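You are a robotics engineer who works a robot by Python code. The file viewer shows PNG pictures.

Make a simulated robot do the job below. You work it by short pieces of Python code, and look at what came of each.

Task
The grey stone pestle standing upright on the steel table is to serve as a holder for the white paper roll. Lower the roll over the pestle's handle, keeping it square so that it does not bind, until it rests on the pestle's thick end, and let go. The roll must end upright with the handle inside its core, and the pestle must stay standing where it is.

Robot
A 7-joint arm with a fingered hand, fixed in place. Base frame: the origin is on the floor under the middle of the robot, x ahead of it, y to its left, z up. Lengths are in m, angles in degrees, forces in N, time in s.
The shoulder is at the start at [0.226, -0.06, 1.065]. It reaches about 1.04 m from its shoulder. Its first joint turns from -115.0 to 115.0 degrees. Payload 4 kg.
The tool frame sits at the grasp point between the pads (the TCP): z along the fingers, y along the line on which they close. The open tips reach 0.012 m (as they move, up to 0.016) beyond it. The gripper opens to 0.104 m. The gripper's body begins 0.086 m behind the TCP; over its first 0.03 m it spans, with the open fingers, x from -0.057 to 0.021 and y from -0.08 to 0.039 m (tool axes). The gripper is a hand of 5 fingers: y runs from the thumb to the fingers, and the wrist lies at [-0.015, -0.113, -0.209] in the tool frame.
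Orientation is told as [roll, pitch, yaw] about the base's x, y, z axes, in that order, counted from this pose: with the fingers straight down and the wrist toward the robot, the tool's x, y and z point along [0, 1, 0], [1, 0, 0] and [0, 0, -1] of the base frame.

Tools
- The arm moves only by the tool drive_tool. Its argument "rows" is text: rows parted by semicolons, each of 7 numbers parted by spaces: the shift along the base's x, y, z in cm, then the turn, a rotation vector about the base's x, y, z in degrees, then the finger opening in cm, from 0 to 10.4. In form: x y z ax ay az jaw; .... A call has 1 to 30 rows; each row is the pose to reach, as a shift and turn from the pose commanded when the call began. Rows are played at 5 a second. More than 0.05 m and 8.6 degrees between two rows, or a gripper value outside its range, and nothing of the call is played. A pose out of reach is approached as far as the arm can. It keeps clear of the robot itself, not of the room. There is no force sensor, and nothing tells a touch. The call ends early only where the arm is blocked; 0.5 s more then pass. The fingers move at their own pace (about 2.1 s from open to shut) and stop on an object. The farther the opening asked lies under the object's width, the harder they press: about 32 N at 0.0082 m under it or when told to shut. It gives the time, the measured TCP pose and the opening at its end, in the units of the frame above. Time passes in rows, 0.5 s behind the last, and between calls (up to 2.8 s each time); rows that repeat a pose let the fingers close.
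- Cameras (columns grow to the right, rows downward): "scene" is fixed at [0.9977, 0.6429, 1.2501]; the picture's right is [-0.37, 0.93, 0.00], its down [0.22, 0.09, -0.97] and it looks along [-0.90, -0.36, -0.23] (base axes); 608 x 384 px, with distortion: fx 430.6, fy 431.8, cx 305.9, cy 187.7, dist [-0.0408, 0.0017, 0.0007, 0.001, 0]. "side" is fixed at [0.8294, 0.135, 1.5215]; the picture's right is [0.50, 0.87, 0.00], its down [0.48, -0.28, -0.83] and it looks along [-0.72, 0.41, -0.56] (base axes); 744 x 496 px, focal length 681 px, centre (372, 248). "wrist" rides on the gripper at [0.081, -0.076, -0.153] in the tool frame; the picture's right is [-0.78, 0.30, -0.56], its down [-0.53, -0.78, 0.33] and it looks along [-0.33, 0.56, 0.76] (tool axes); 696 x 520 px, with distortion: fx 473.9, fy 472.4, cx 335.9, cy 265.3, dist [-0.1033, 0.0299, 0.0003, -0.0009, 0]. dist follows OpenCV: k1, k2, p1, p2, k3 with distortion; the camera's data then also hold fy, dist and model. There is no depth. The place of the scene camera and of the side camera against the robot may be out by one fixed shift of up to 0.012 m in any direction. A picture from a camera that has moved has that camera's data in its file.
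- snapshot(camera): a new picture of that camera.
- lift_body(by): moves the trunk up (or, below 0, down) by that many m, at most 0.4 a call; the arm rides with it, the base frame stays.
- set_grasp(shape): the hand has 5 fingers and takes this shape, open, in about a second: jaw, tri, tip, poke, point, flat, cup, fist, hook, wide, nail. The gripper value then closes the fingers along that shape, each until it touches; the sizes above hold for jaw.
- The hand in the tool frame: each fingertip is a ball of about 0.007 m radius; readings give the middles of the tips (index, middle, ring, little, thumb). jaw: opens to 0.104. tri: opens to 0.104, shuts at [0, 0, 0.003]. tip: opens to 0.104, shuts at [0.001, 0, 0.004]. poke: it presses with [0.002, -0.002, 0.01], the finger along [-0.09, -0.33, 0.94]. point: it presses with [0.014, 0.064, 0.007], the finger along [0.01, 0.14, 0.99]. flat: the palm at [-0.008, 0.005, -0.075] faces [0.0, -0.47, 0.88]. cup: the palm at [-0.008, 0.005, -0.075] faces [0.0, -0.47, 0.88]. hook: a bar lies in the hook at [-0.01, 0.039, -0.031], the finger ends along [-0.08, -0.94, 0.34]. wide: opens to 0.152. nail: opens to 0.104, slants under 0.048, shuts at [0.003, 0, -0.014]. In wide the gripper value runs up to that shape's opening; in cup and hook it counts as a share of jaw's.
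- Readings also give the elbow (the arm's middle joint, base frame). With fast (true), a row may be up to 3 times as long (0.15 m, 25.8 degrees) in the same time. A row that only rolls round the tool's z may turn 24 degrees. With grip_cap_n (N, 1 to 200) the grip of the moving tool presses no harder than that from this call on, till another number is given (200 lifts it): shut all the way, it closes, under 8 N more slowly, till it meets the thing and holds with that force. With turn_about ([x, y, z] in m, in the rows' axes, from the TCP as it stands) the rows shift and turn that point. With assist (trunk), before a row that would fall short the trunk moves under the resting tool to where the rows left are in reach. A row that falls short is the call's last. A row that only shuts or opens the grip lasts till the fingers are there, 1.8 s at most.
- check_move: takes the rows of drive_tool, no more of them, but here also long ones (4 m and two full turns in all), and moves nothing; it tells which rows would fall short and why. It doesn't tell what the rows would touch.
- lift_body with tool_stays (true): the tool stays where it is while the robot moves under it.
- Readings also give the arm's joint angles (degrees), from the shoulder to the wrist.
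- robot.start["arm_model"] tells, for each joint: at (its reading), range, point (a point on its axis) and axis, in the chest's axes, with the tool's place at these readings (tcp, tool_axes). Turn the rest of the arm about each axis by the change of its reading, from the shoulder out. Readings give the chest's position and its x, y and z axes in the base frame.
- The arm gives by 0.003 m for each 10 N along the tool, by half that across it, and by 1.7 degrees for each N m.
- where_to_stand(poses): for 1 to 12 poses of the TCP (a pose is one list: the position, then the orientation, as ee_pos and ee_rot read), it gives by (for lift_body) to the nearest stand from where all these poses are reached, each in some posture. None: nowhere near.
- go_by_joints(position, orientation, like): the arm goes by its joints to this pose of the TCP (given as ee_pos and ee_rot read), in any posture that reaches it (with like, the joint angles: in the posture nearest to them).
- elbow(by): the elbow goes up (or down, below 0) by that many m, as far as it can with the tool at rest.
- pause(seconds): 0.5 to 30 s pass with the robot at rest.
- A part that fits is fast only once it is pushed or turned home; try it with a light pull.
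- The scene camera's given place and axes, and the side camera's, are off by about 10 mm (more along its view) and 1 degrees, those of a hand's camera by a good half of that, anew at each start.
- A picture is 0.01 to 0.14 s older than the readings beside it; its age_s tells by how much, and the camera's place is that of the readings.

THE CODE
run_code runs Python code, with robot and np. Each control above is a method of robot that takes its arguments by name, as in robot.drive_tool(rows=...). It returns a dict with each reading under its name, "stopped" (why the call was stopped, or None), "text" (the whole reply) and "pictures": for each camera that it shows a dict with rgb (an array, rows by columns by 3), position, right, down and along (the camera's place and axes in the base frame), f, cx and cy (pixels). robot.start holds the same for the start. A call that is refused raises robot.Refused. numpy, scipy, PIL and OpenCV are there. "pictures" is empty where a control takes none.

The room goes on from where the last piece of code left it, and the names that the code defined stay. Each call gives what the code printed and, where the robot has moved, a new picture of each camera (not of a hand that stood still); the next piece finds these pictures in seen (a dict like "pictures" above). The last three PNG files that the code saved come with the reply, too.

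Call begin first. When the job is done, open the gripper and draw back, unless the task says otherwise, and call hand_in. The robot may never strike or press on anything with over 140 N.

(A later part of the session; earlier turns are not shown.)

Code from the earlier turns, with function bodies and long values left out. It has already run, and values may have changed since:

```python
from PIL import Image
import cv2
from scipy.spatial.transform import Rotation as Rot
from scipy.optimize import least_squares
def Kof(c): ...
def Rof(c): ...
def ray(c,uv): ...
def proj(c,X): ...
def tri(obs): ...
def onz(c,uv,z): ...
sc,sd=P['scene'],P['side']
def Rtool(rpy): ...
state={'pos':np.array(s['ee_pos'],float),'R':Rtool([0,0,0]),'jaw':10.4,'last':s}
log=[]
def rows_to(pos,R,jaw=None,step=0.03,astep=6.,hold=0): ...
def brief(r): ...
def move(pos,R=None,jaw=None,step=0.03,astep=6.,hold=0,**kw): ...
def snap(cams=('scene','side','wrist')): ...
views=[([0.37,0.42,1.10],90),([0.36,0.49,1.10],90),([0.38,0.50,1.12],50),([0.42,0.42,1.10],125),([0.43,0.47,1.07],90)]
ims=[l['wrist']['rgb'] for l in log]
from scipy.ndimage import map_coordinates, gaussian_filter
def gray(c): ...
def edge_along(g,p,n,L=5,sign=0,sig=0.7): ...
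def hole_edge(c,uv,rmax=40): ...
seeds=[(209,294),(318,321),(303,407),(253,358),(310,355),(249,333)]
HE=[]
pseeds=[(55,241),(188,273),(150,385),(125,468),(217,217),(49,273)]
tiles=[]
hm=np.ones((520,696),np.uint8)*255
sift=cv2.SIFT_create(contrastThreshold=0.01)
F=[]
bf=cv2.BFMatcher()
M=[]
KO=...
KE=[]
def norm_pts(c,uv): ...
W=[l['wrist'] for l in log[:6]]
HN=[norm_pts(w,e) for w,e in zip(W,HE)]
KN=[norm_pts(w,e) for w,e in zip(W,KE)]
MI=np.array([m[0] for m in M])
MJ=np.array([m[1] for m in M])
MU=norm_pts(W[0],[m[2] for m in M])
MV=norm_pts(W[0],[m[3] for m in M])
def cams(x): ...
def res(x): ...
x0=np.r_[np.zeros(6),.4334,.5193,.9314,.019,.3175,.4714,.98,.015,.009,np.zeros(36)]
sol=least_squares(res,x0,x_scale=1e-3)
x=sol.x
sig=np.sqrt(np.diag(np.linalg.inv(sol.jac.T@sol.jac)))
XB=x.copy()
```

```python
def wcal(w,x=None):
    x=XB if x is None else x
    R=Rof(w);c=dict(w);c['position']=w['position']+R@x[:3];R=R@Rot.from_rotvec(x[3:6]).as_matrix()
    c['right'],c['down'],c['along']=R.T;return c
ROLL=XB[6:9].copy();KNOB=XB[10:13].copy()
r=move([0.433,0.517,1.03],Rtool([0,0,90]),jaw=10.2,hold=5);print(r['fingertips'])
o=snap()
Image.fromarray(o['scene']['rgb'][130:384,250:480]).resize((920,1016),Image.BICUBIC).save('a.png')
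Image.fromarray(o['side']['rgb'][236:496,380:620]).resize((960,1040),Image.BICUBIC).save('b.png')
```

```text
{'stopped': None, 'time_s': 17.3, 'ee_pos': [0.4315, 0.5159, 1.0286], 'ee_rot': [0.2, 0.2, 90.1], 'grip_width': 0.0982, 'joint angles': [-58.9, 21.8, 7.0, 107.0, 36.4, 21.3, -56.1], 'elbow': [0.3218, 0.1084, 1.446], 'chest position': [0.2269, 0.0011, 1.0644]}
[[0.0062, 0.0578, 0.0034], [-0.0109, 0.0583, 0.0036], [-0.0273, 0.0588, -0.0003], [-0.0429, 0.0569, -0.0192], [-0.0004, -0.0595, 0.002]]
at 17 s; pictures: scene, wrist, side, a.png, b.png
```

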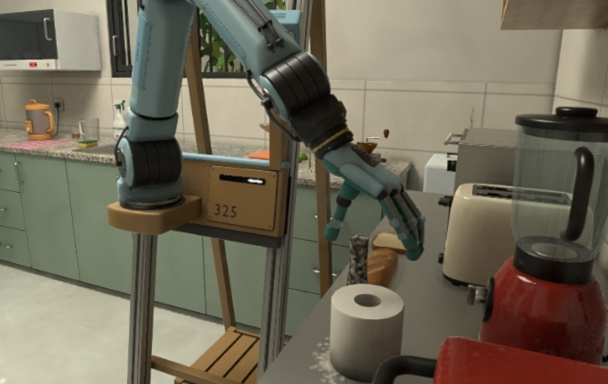

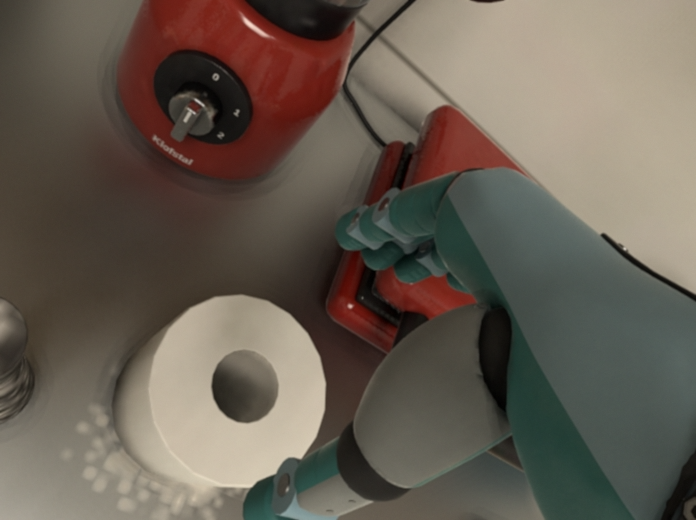

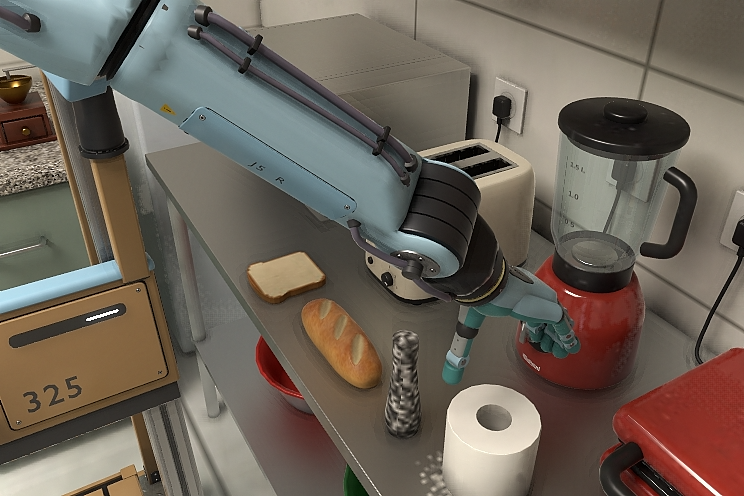

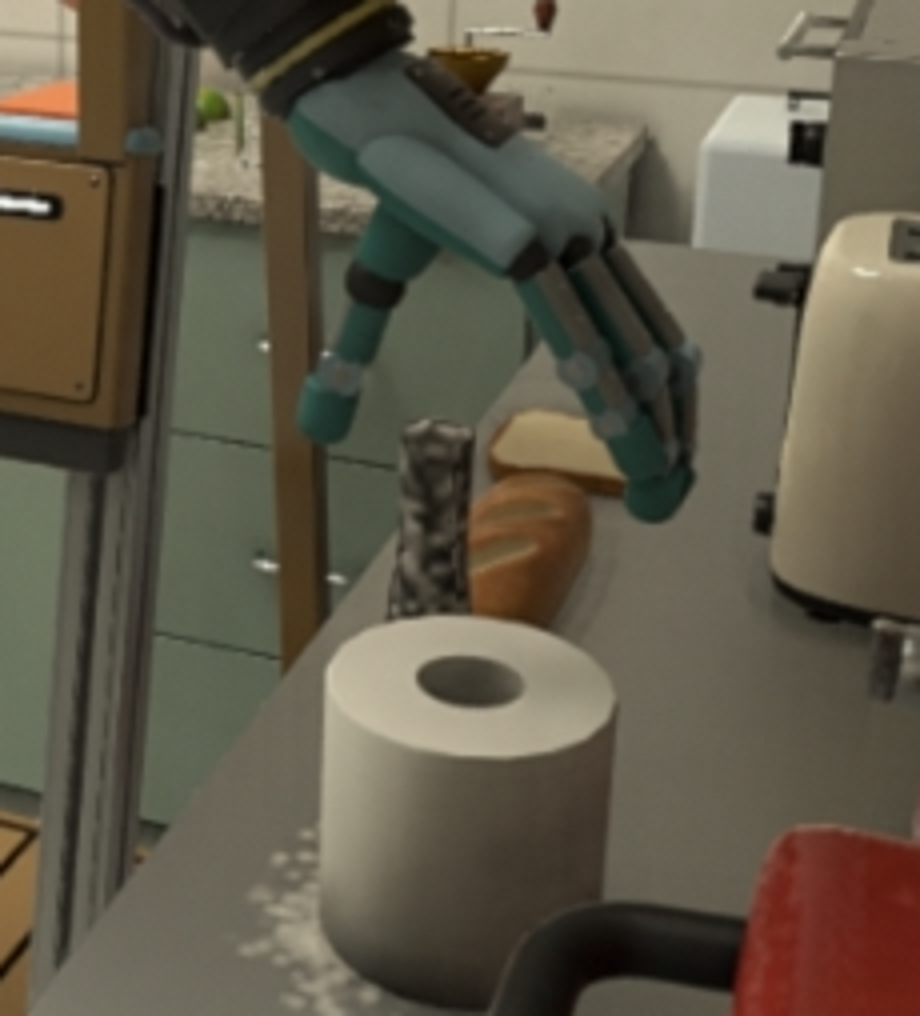

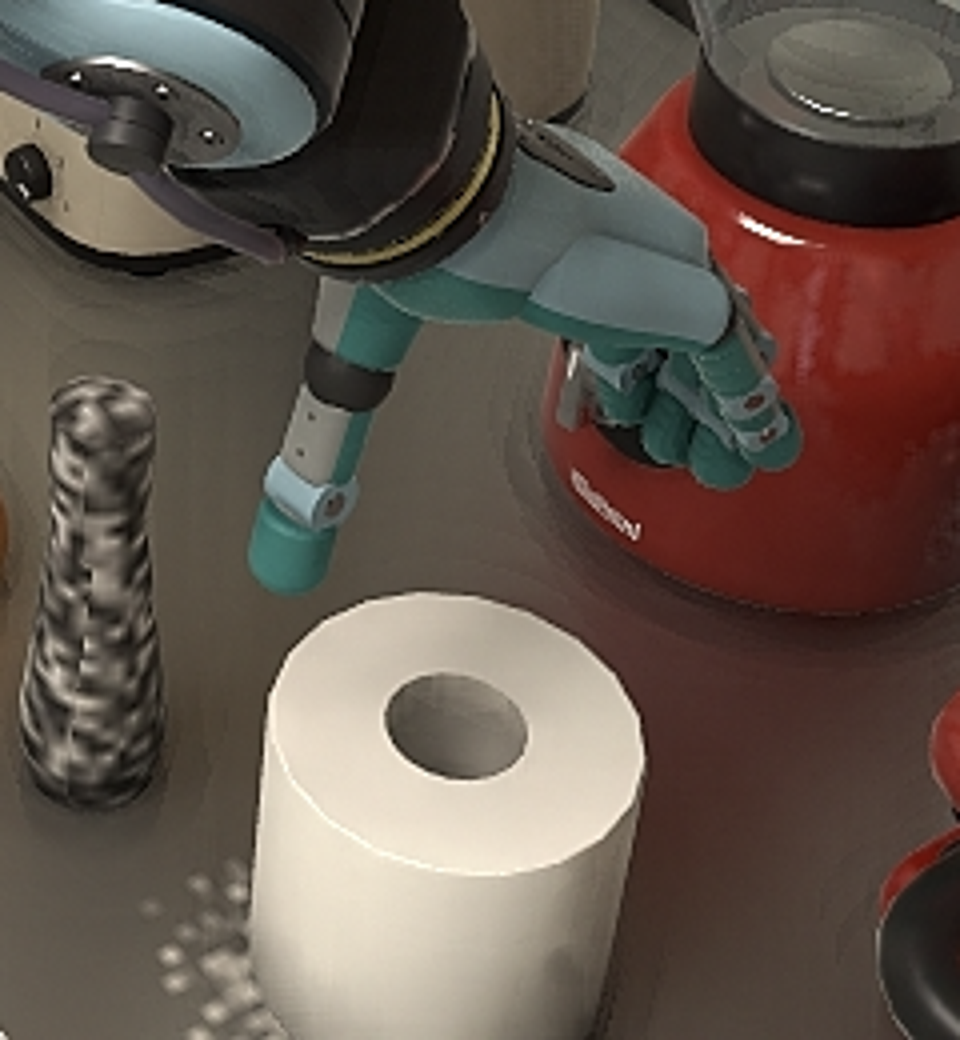

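```python
Rm=Rtool(o['rot']); ft=o['pos']+np.array(r['fingertips'])@Rm.T
print(ft)
th,e=tri([(sc,(250+324/4-.5,130+417/4-.5)),(sd,(380+289/4-.5,236+558/4-.5))]);print('thumb seen',th,e,'bias',th-ft[4])
HS=hole_edge(sd,(494,417),25);HC=hole_edge(sc,(367,300),18);print(HS[1],HC[1])
X,e=tri([(sc,HC[0].mean(0)),(sd,HS[0].mean(0))]);print('roll',X,e,'corrected',X-(th-ft[4]))
he,el=hole_edge(o['wrist'],(245,386),45);wc=wcal(o['wrist'])
for z in (0.935,0.94,0.945,0.95):
    p=np.array([onz(wc,u,z) for u in he]);print(z,p.mean(0),np.linalg.norm(p-p.mean(0),axis=1).mean())
```

```text
[[0.4252 0.5737 1.025 ]
 [0.4423 0.5742 1.0248]
 [0.4587 0.5747 1.0286]
 [0.4744 0.5729 1.0475]
 [0.432  0.4564 1.0268]]
thumb seen [0.4359 0.4548 1.0362] [0.003642455526154411, 0.003642455526154551] bias [ 0.0039 -0.0015  0.0094]
(493.5404357910156, 417.16461181640625, 25.531723022460938, 35.783172607421875) (367.22088623046875, 300.175048828125, 12.880290031433105, 27.0255184173584)
roll [0.4413 0.5145 0.9457] [0.002577148786635979, 0.0025771487866359205] corrected [0.4374 0.5161 0.9363]
0.935 [0.5375 0.6761 0.935 ] 0.3385710434526961
0.94 [0.5338 0.6714 0.94  ] 0.33175792904117535
0.945 [0.5301 0.6666 0.945 ] 0.3249448146296543
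0.95 [0.5264 0.6619 0.95  ] 0.31813170021813325
at 17 s; pictures: none, as the robot has not moved
```

```python
def basis(a):
    a=np.array(a,float);a/=np.linalg.norm(a);u=np.cross([0,1,0],a);u/=np.linalg.norm(u);return u,np.cross(a,u),a
def circ(C,r,a=(0,0,1),n=48):
    u,v,a=basis(a);t=np.linspace(0,2*np.pi,n,endpoint=False);return C+r*(np.outer(np.cos(t),u)+np.outer(np.sin(t),v))
def circ_edge(c,C,r,a=(0,0,1),L=5,sign=1,n=48):
    g=gray(c);p=proj(c,circ(C,r,a,n));t=np.roll(p,-1,0)-np.roll(p,1,0);nn=np.c_[t[:,1],-t[:,0]];nn/=np.linalg.norm(nn,axis=1,keepdims=True)
    if ((p-p.mean(0))*nn).sum()<0: nn=-nn
    E=[edge_along(g,a_,b_,L,sign) for a_,b_ in zip(p,nn)]
    return np.array([e[0] for e in E]),np.array([e[1] for e in E])
def fit_circle3d(c,E,r,C0,a=(0,0,1)):
    V=norm_pts(c,E)@Rof(c).T;o_=np.array(c['position']);a=np.array(a,float)
    def f(C):
        p=o_+V*(((C-o_)@a)/(V@a))[:,None];return (np.linalg.norm(p-C,axis=1)-r)*1000
    s_=least_squares(f,C0,loss='soft_l1',f_scale=0.2,x_scale=1e-3);return s_.x,np.std(s_.fun)
E,st=circ_edge(wc,ROLL,0.0195);print(fit_circle3d(wc,E,XB[9],ROLL))
r=move([0.431,0.5175,1.03],jaw=13.4,hold=3)
r=move([0.431,0.5175,0.955],step=0.015,hold=2);print(r['fingertips'])
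o=snap();wc=wcal(o['wrist'])
E,st=circ_edge(wc,ROLL,0.0195,L=8);print(fit_circle3d(wc,E,XB[9],ROLL))
def zoom(o,b1=(250,130,480,384),b2=(380,236,620,496),k=4):
    for c,b,n in (('scene',b1,'a.png'),('side',b2,'b.png')):
        im=Image.fromarray(o[c]['rgb']).crop(b);im.resize((im.width*k,im.height*k),Image.BICUBIC).save(n)
zoom(o)
```

```text
(array([0.4378, 0.5162, 0.9425]), np.float64(0.0895465357338392))
{'stopped': None, 'time_s': 18.4, 'ee_pos': [0.428, 0.5167, 1.0285], 'ee_rot': [0.2, 0.2, 90.1], 'grip_width': 0.1333, 'joint angles': [-59.2, 21.7, 7.0, 107.2, 36.3, 21.2, -55.7], 'elbow': [0.3187, 0.1112, 1.4456], 'chest position': [0.2269, 0.0011, 1.0644]}
{'stopped': None, 'time_s': 20.3, 'ee_pos': [0.4281, 0.5157, 0.954], 'ee_rot': [0.2, 0.2, 90.1], 'grip_width': 0.1344, 'joint angles': [-52.1, 28.7, 16.3, 110.9, 44.5, 10.9, -67.6], 'elbow': [0.3644, 0.1341, 1.4185], 'chest position': [0.227, 0.0011, 1.0645]}
[[0.0064, 0.0733, -0.0068], [-0.0104, 0.0739, -0.0061], [-0.0279, 0.0739, -0.0087], [-0.0432, 0.0713, -0.0301], [0.0002, -0.0748, -0.0068]]
(array([0.4372, 0.5152, 0.9406]), np.float64(0.14152306162133554))
at 20 s; pictures: scene, wrist, side, a.png, b.png
```

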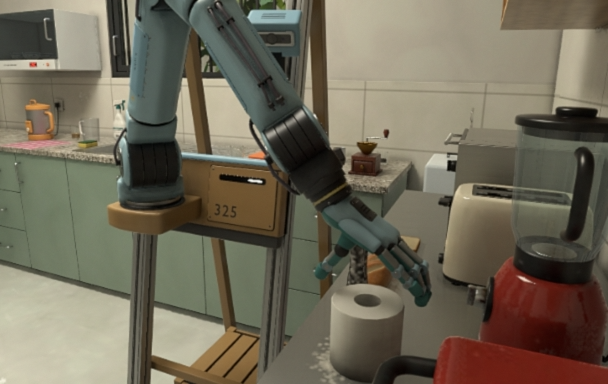

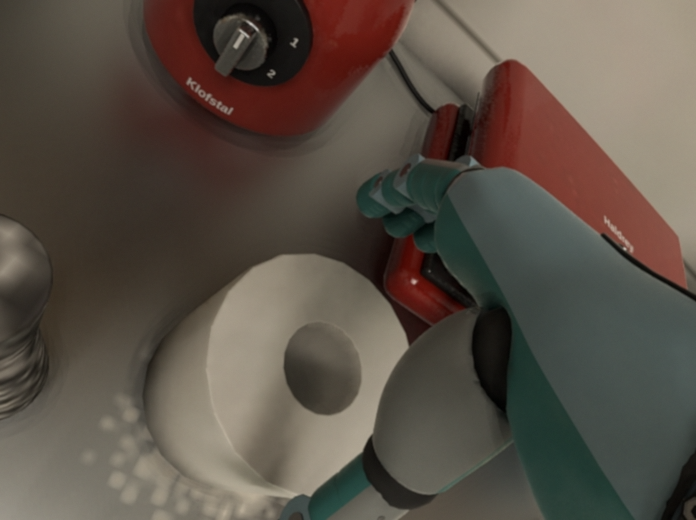

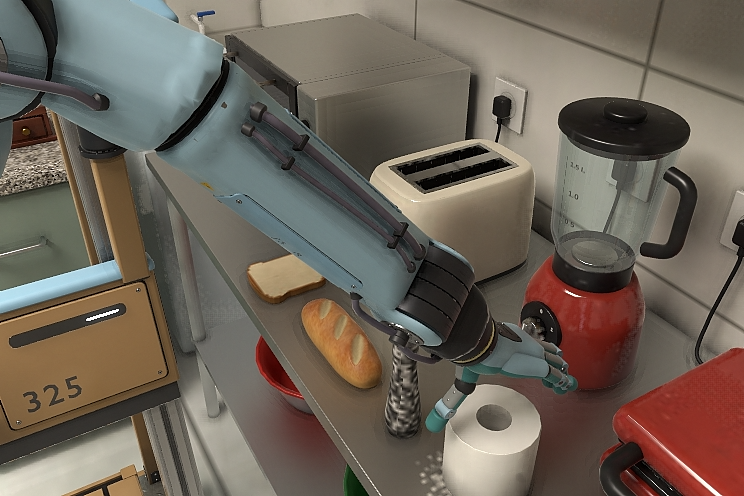

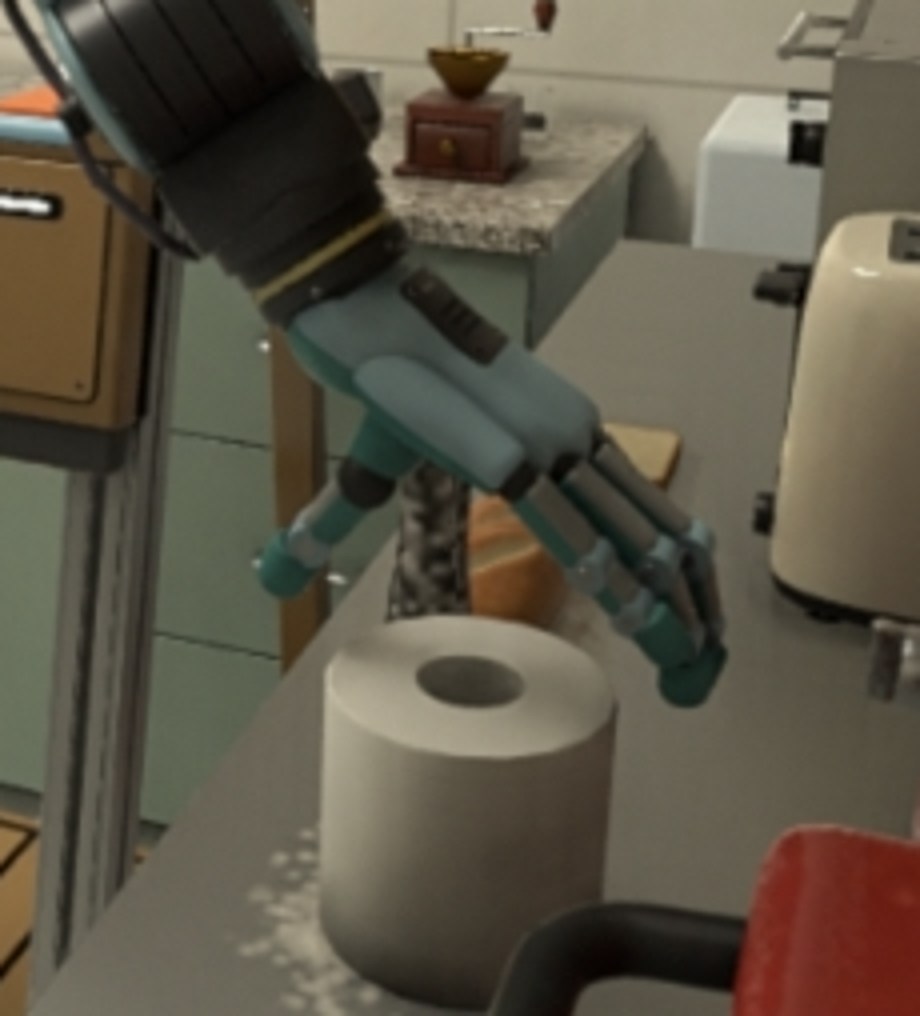

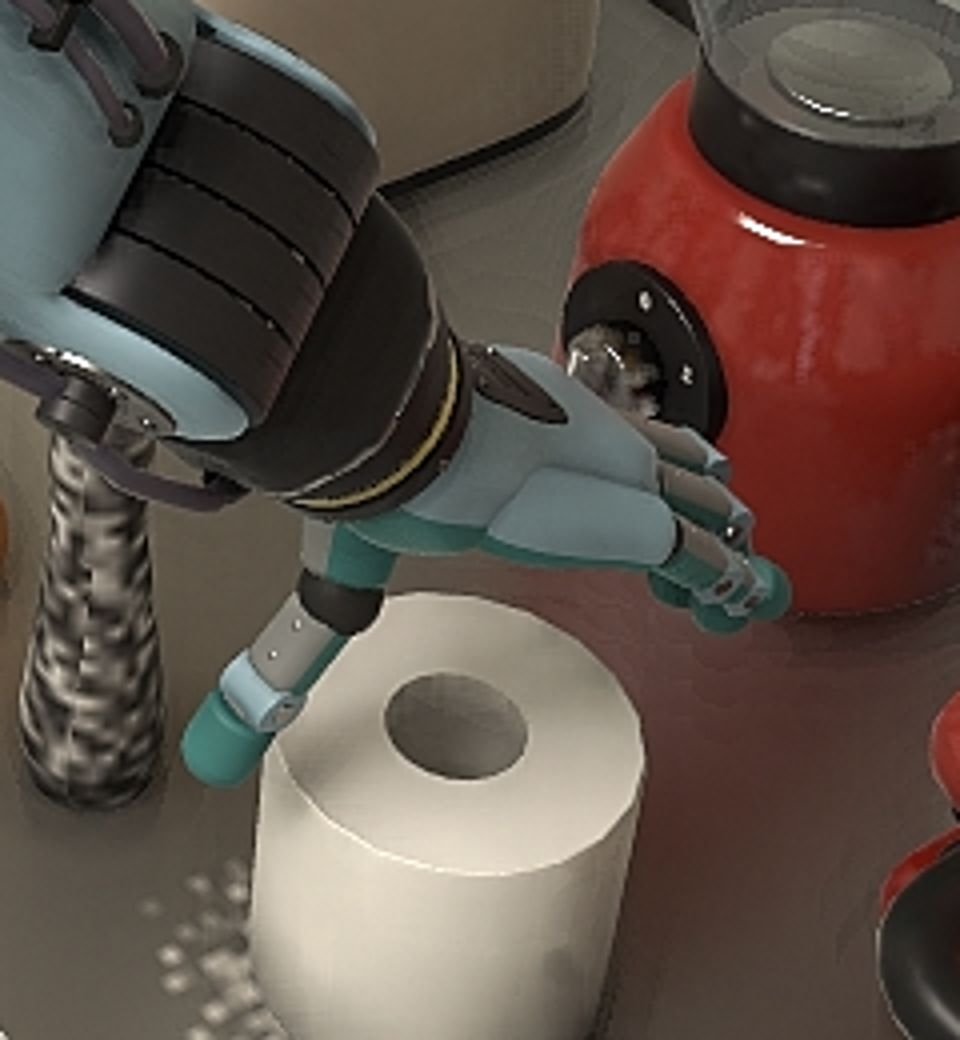

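```python
r=move([0.4335,0.5178,0.923],step=0.008,hold=2)
o=snap();wc=wcal(o['wrist'])
E,st=circ_edge(wc,[0.4372,0.5152,0.9406],0.0195,L=8);print(fit_circle3d(wc,E,XB[9],ROLL))
zoom(o)
```

```text
{'stopped': None, 'time_s': 21.7, 'ee_pos': [0.4316, 0.5169, 0.9246], 'ee_rot': [0.2, 0.2, 90.1], 'grip_width': 0.1344, 'joint angles': [-47.4, 32.7, 22.0, 111.5, 45.2, 6.3, -71.1], 'elbow': [0.389, 0.1435, 1.4011], 'chest position': [0.2278, 0.0012, 1.0651]}
(array([0.4367, 0.5157, 0.9402]), np.float64(1.2791832031158852))
at 22 s; pictures: scene, wrist, side, a.png, b.png
```

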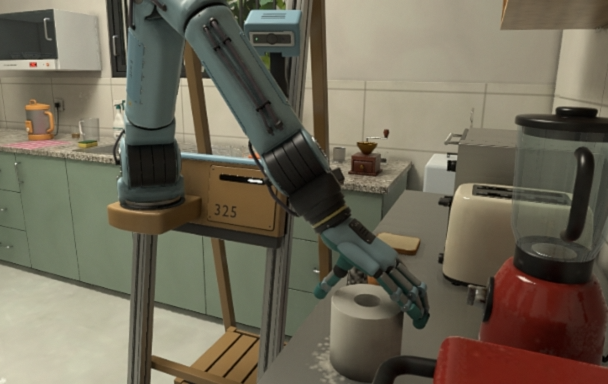

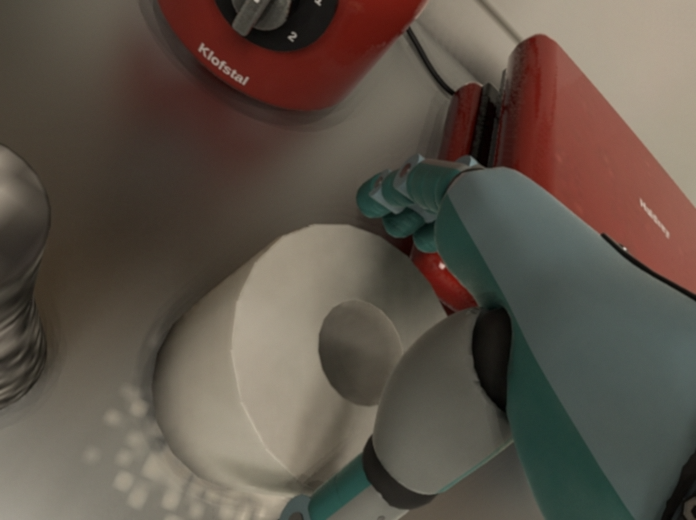

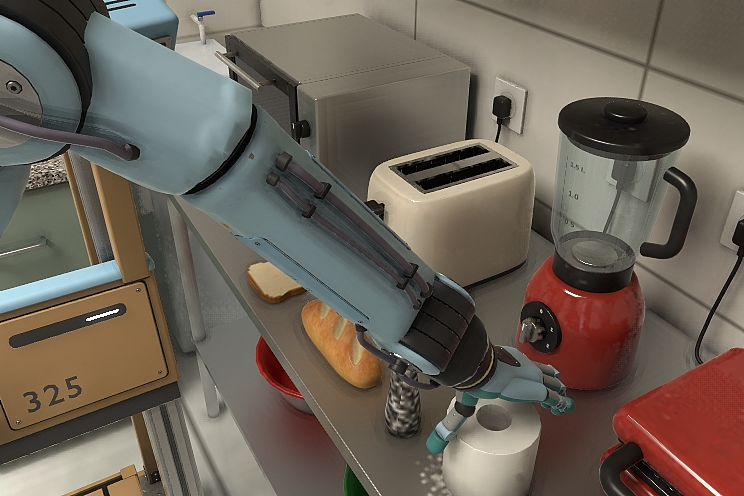

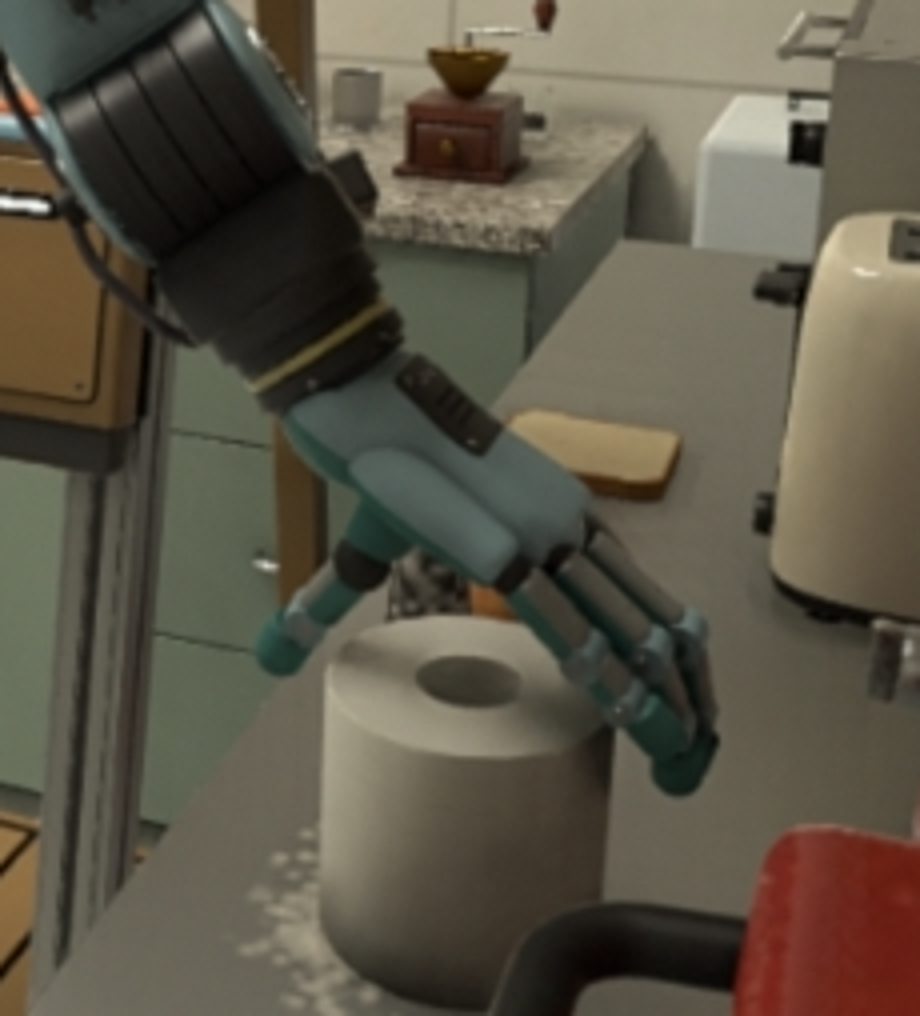

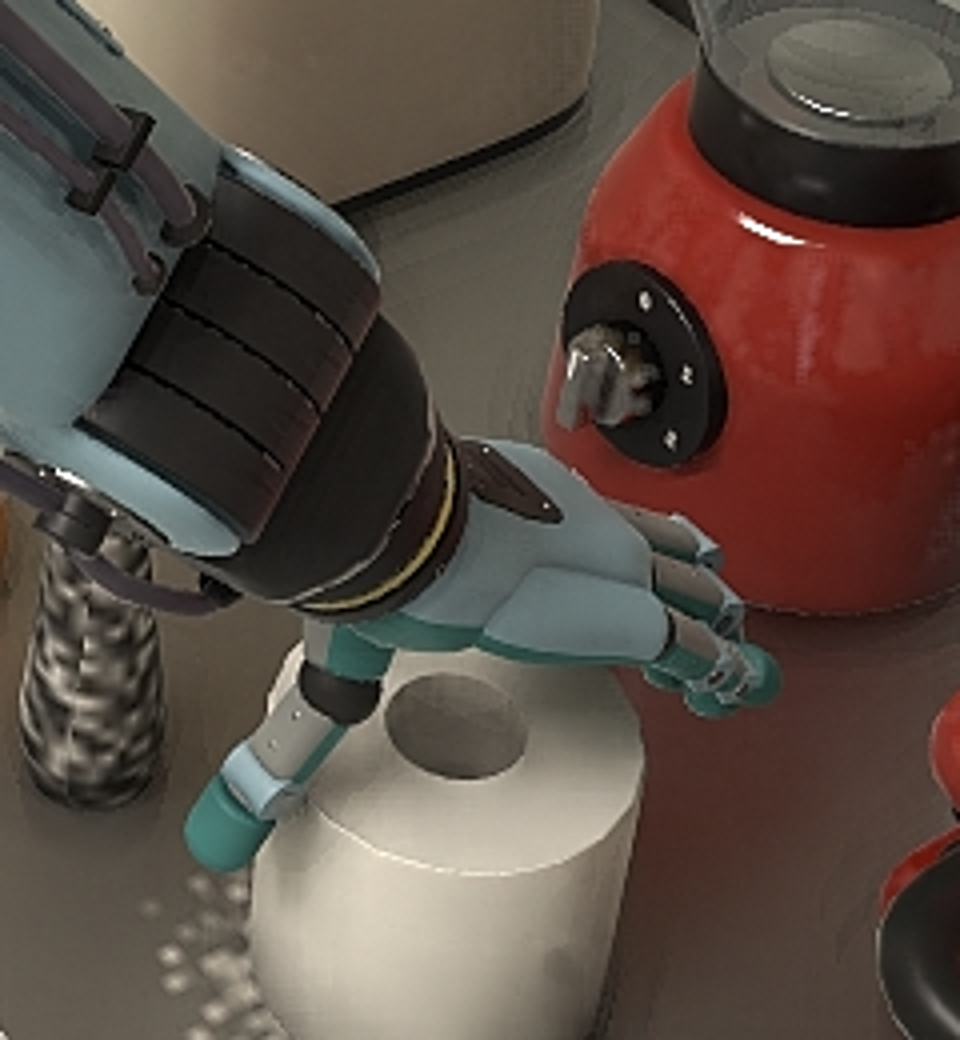

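```python
r=move([0.4335,0.5178,0.920],hold=1)
r=robot.drive_tool(rows='; '.join('0 0 0 0 0 0 %.2f'%j for j in [13,12.6,12.2,11.8,11.4,11.1,10.8,10.5,10.2,9.9,9.5,9,8,7,7,7]),grip_cap_n=10)
state['jaw']=7;state['last']=r;brief(r);print(r['fingertips'])
o=snap();wc=wcal(o['wrist'])
zoom(o)
```

```text
{'stopped': None, 'time_s': 22.3, 'ee_pos': [0.4309, 0.518, 0.9199], 'ee_rot': [0.2, 0.2, 90.1], 'grip_width': 0.1344, 'joint angles': [-47.0, 33.1, 22.6, 111.6, 45.2, 5.8, -71.3], 'elbow': [0.3907, 0.1432, 1.4028], 'chest position': [0.2278, 0.0012, 1.0651]}
{'stopped': None, 'time_s': 27.9, 'ee_pos': [0.4316, 0.5153, 0.9206], 'ee_rot': [0.2, 0.2, 90.1], 'grip_width': 0.0989, 'joint angles': [-47.0, 33.0, 22.5, 111.6, 45.2, 5.9, -71.3], 'elbow': [0.3939, 0.1404, 1.3995], 'chest position': [0.2277, 0.001, 1.0651]}
[[0.0059, 0.0586, 0.0028], [-0.0109, 0.0571, 0.0042], [-0.0271, 0.0548, -0.0001], [-0.0427, 0.0539, -0.0167], [0.0002, -0.0571, 0.0014]]
at 28 s; pictures: scene, wrist, side, a.png, b.png
```

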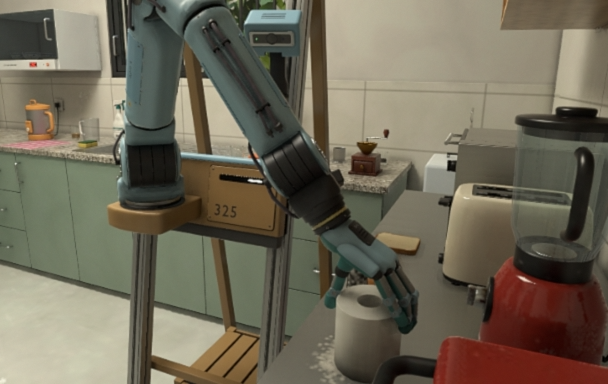

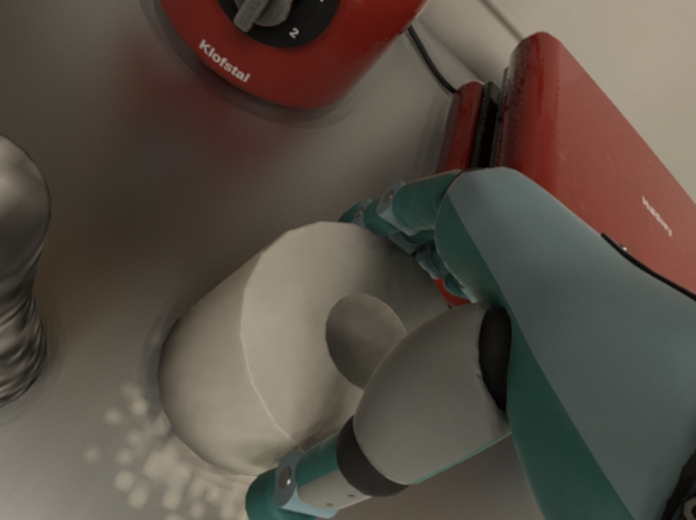

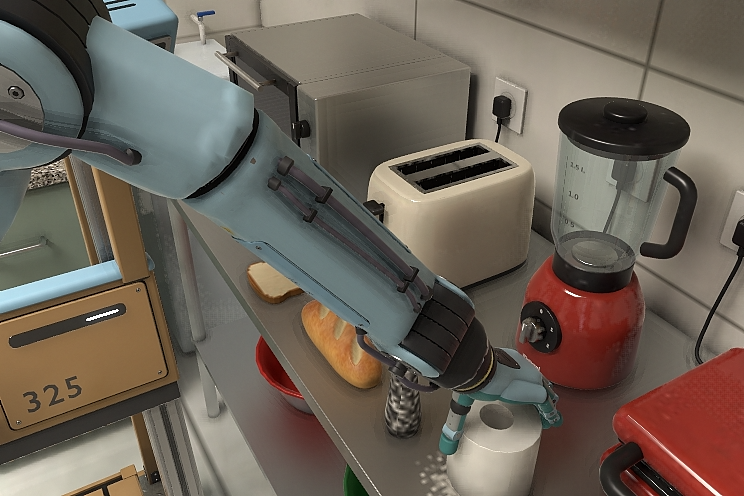

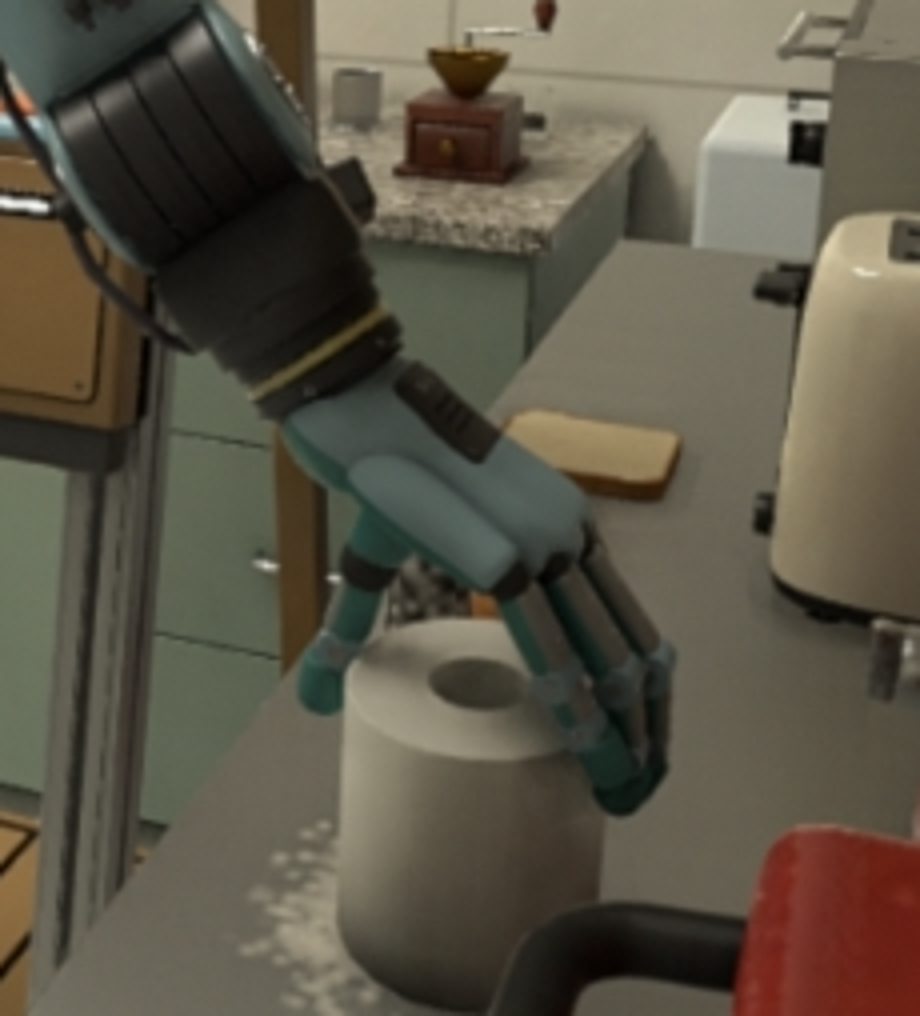

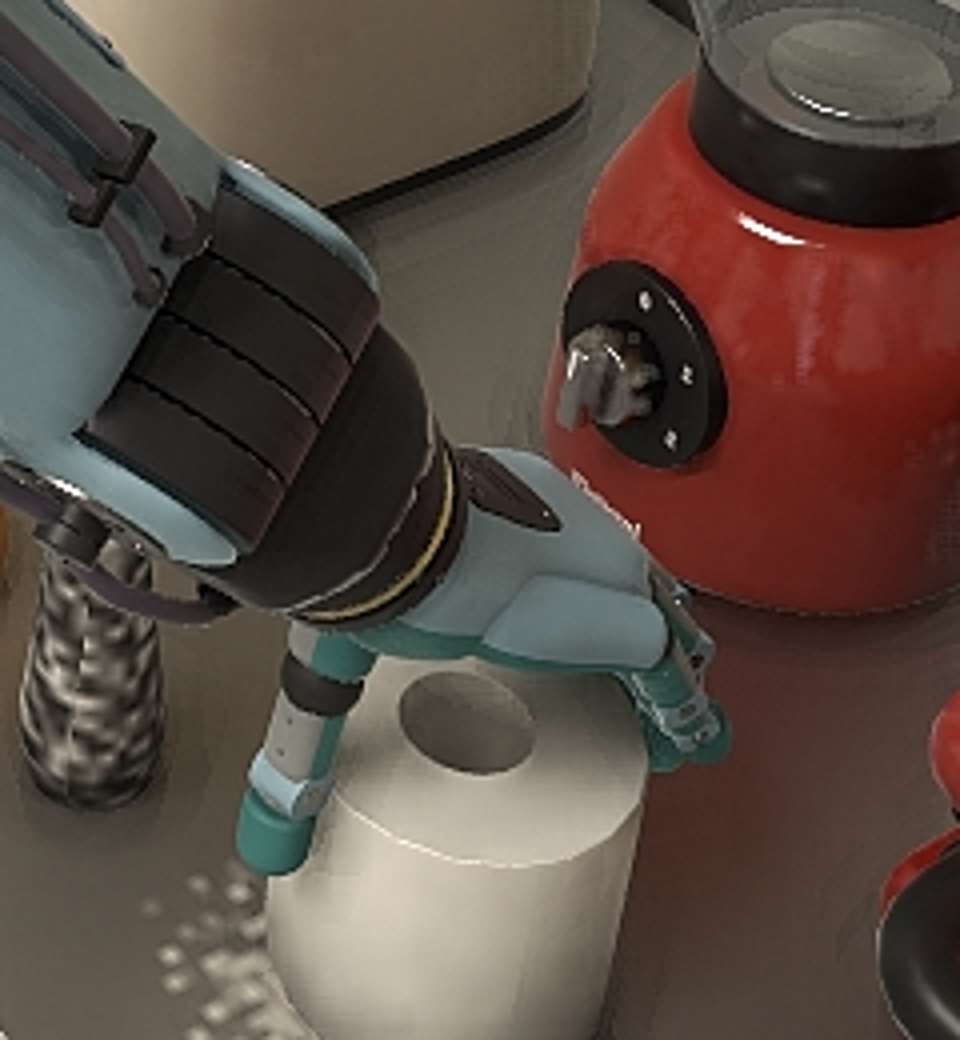

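```python
def hole_plan(c,C,z,L=8,keep=None):
    E,st=circ_edge(c,C,0.0195,L=L)
    p=np.array([onz(c,u,z) for u in E]);return p,st,E
def planview(c,C,half=0.07,res=0.00025):
    xs=np.arange(-half,half,res);X,Y=np.meshgrid(C[0]+xs,C[1]-xs)
    uv=proj(c,np.c_[X.ravel(),Y.ravel(),np.full(X.size,C[2])]).reshape(X.shape+(2,)).astype(np.float32)
    im=cv2.remap(c['rgb'],uv[...,0],uv[...,1],cv2.INTER_CUBIC).copy();n=len(xs)//2
    for rr in (0.0195,0.052): cv2.circle(im,(n,n),int(rr/res),(255,0,0),1)
    return im
o10=o
r=robot.drive_tool(rows='; '.join(['0 0 0 0 0 0 7']*6),grip_cap_n=4)
state['last']=r;brief(r);print(r['fingertips'])
o=snap();zoom(o)
C=np.array([0.4372,0.5155,0.9405]);Cs=onz(sd,HS[0].mean(0),0.9457)
Image.fromarray(np.vstack([np.hstack([planview(wcal(l['wrist']),C) for l in log[-3:]]),np.hstack([planview(l['side'],Cs) for l in log[-3:]])])).save('c.png')
```

```text
{'stopped': None, 'time_s': 29.1, 'ee_pos': [0.4311, 0.5165, 0.9227], 'ee_rot': [0.2, 0.0, 90.0], 'grip_width': 0.0963, 'joint angles': [-46.5, 33.1, 23.2, 111.6, 45.2, 5.6, -71.5], 'elbow': [0.3934, 0.1424, 1.3988], 'chest position': [0.2277, 0.001, 1.0651]}
[[0.0058, 0.06, 0.0026], [-0.0108, 0.0589, 0.0041], [-0.0271, 0.0548, -0.0001], [-0.0432, 0.0534, -0.0177], [-0.0006, -0.0587, 0.0009]]
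at 29 s; pictures: scene, wrist, side, a.png, b.png, c.png
```

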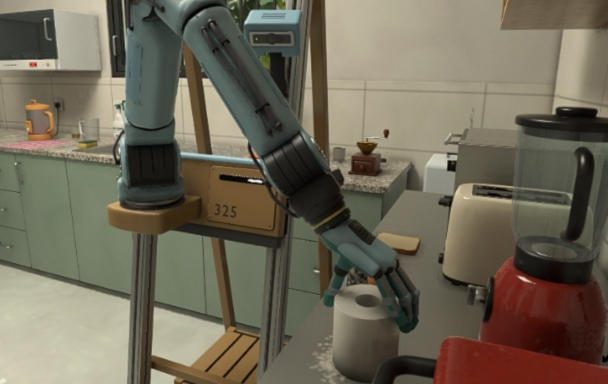

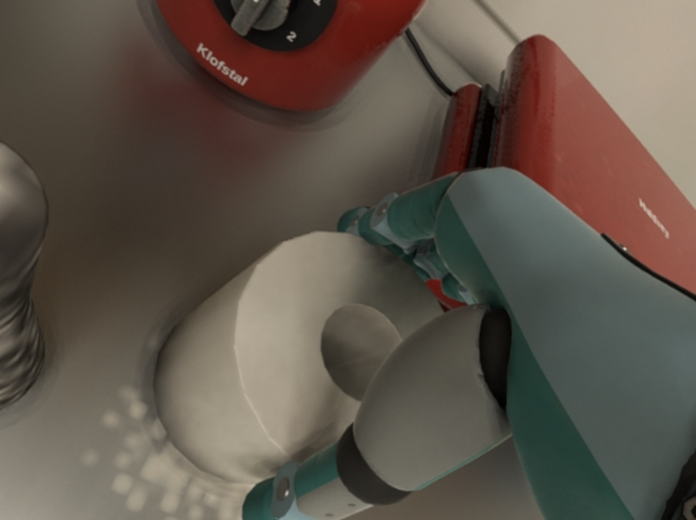

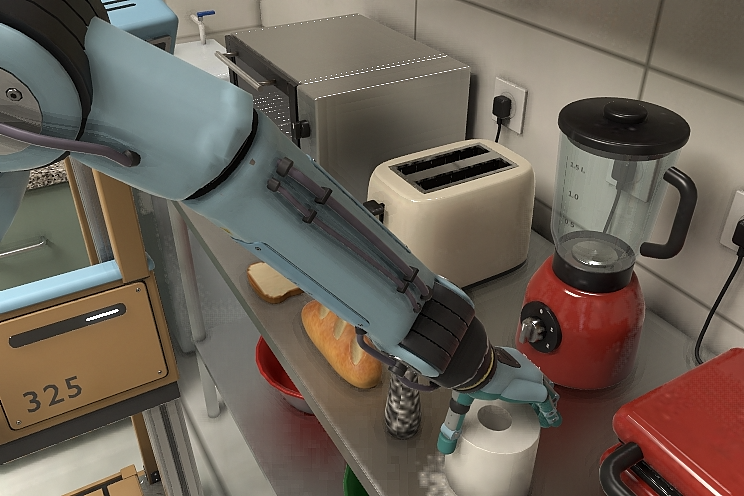

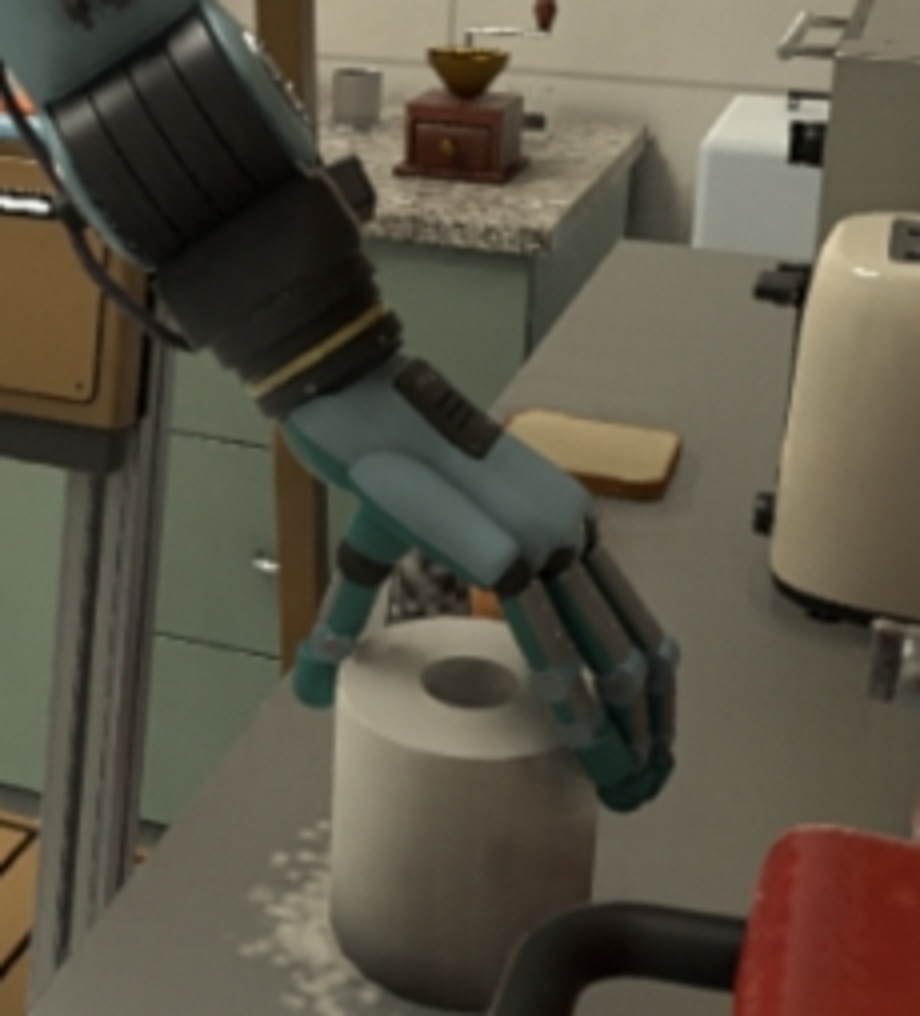

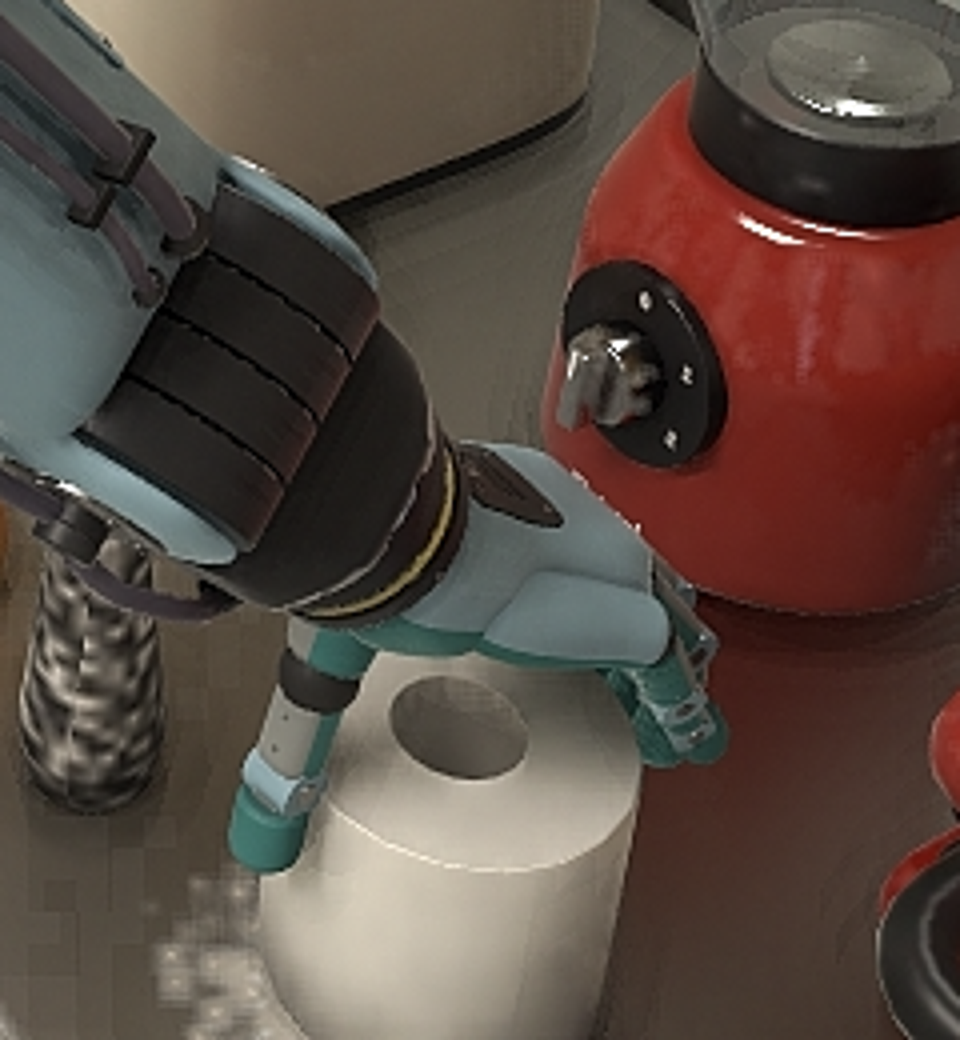

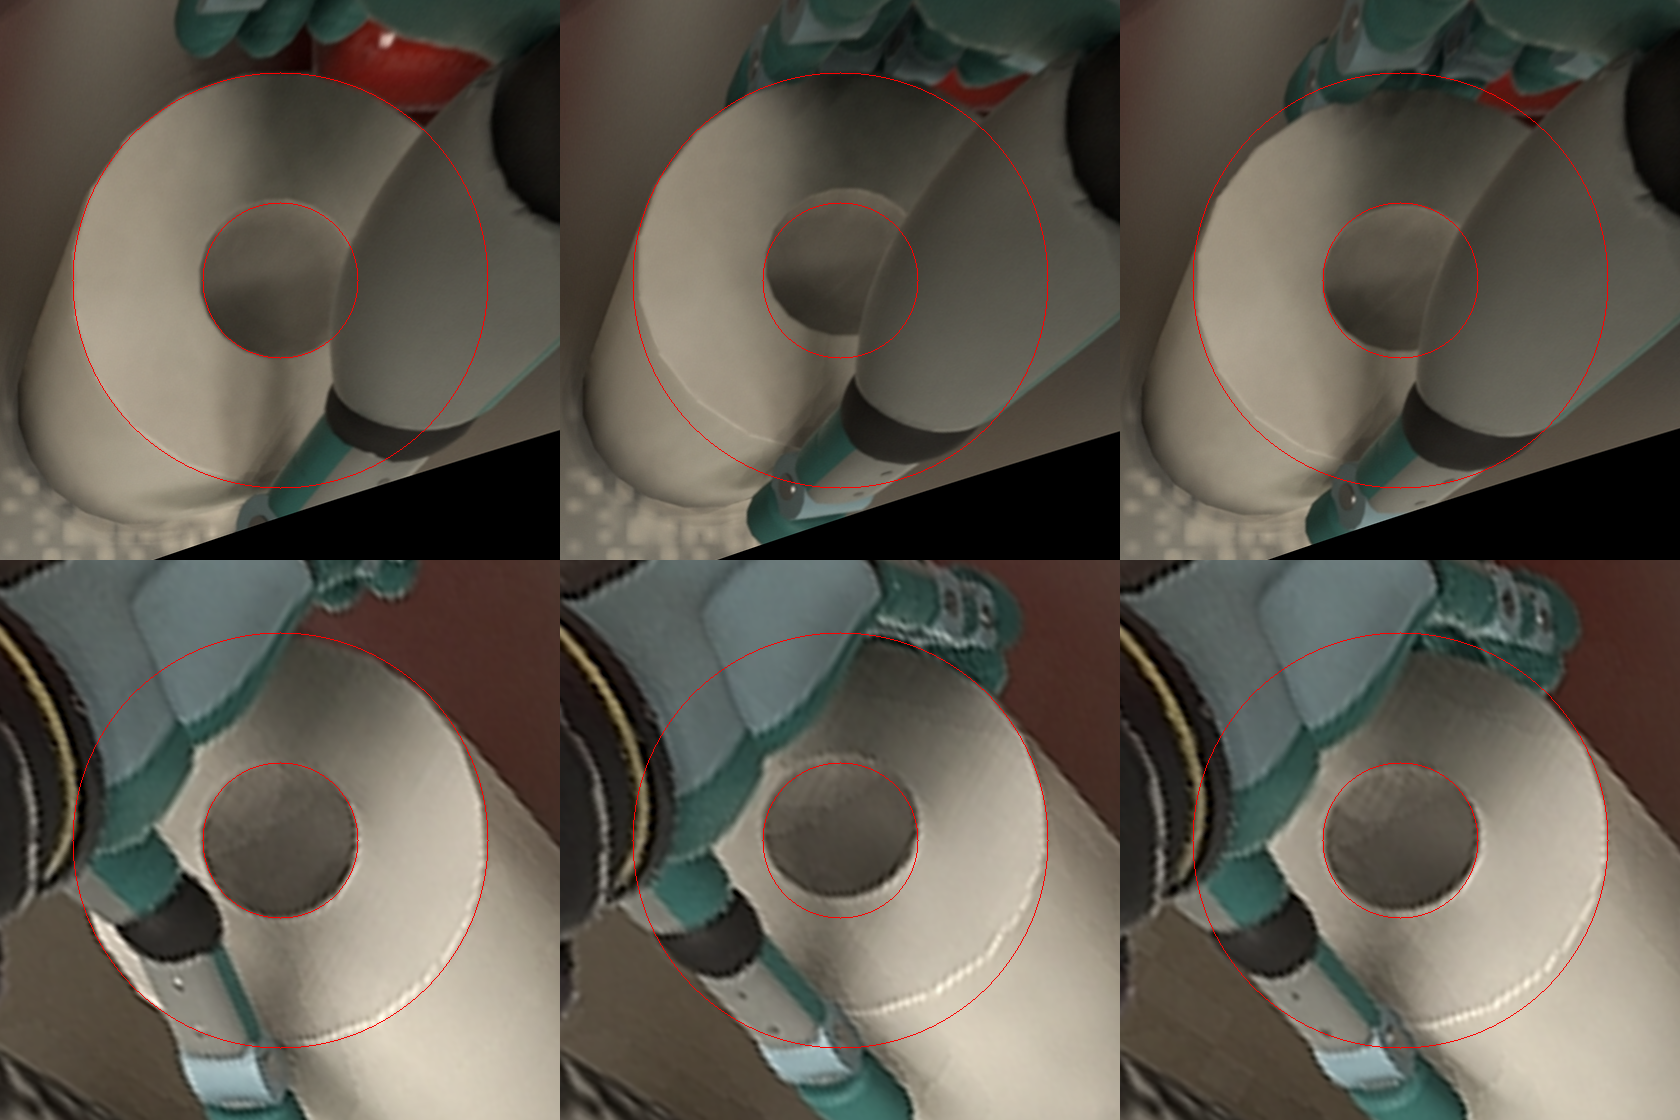

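```python
r=robot.drive_tool(rows='; '.join('0 0 0 0 0 0 %.2f'%j for j in [10,10.5,11,11.5,12,12.5,12.5,12.5]))
state['jaw']=12.5;state['last']=r;brief(r);print(r['fingertips'])
o=snap();zoom(o)
Image.fromarray(np.vstack([np.hstack([planview(wcal(l['wrist']),C) for l in log[-3:]]),np.hstack([planview(l['side'],Cs) for l in log[-3:]])])).save('c.png')
```

```text
{'stopped': None, 'time_s': 32.3, 'ee_pos': [0.4308, 0.5165, 0.9196], 'ee_rot': [0.1, 0.3, 90.2], 'grip_width': 0.1237, 'joint angles': [-46.9, 33.2, 22.7, 111.6, 45.2, 5.7, -71.4], 'elbow': [0.3971, 0.14, 1.4015], 'chest position': [0.2278, 0.0012, 1.0651]}
[[0.0057, 0.0688, -0.0031], [-0.011, 0.0696, -0.0023], [-0.0279, 0.07, -0.0054], [-0.0428, 0.0635, -0.0237], [0.0003, -0.07, -0.004]]
at 32 s; pictures: scene, wrist, side, a.png, b.png, c.png
```

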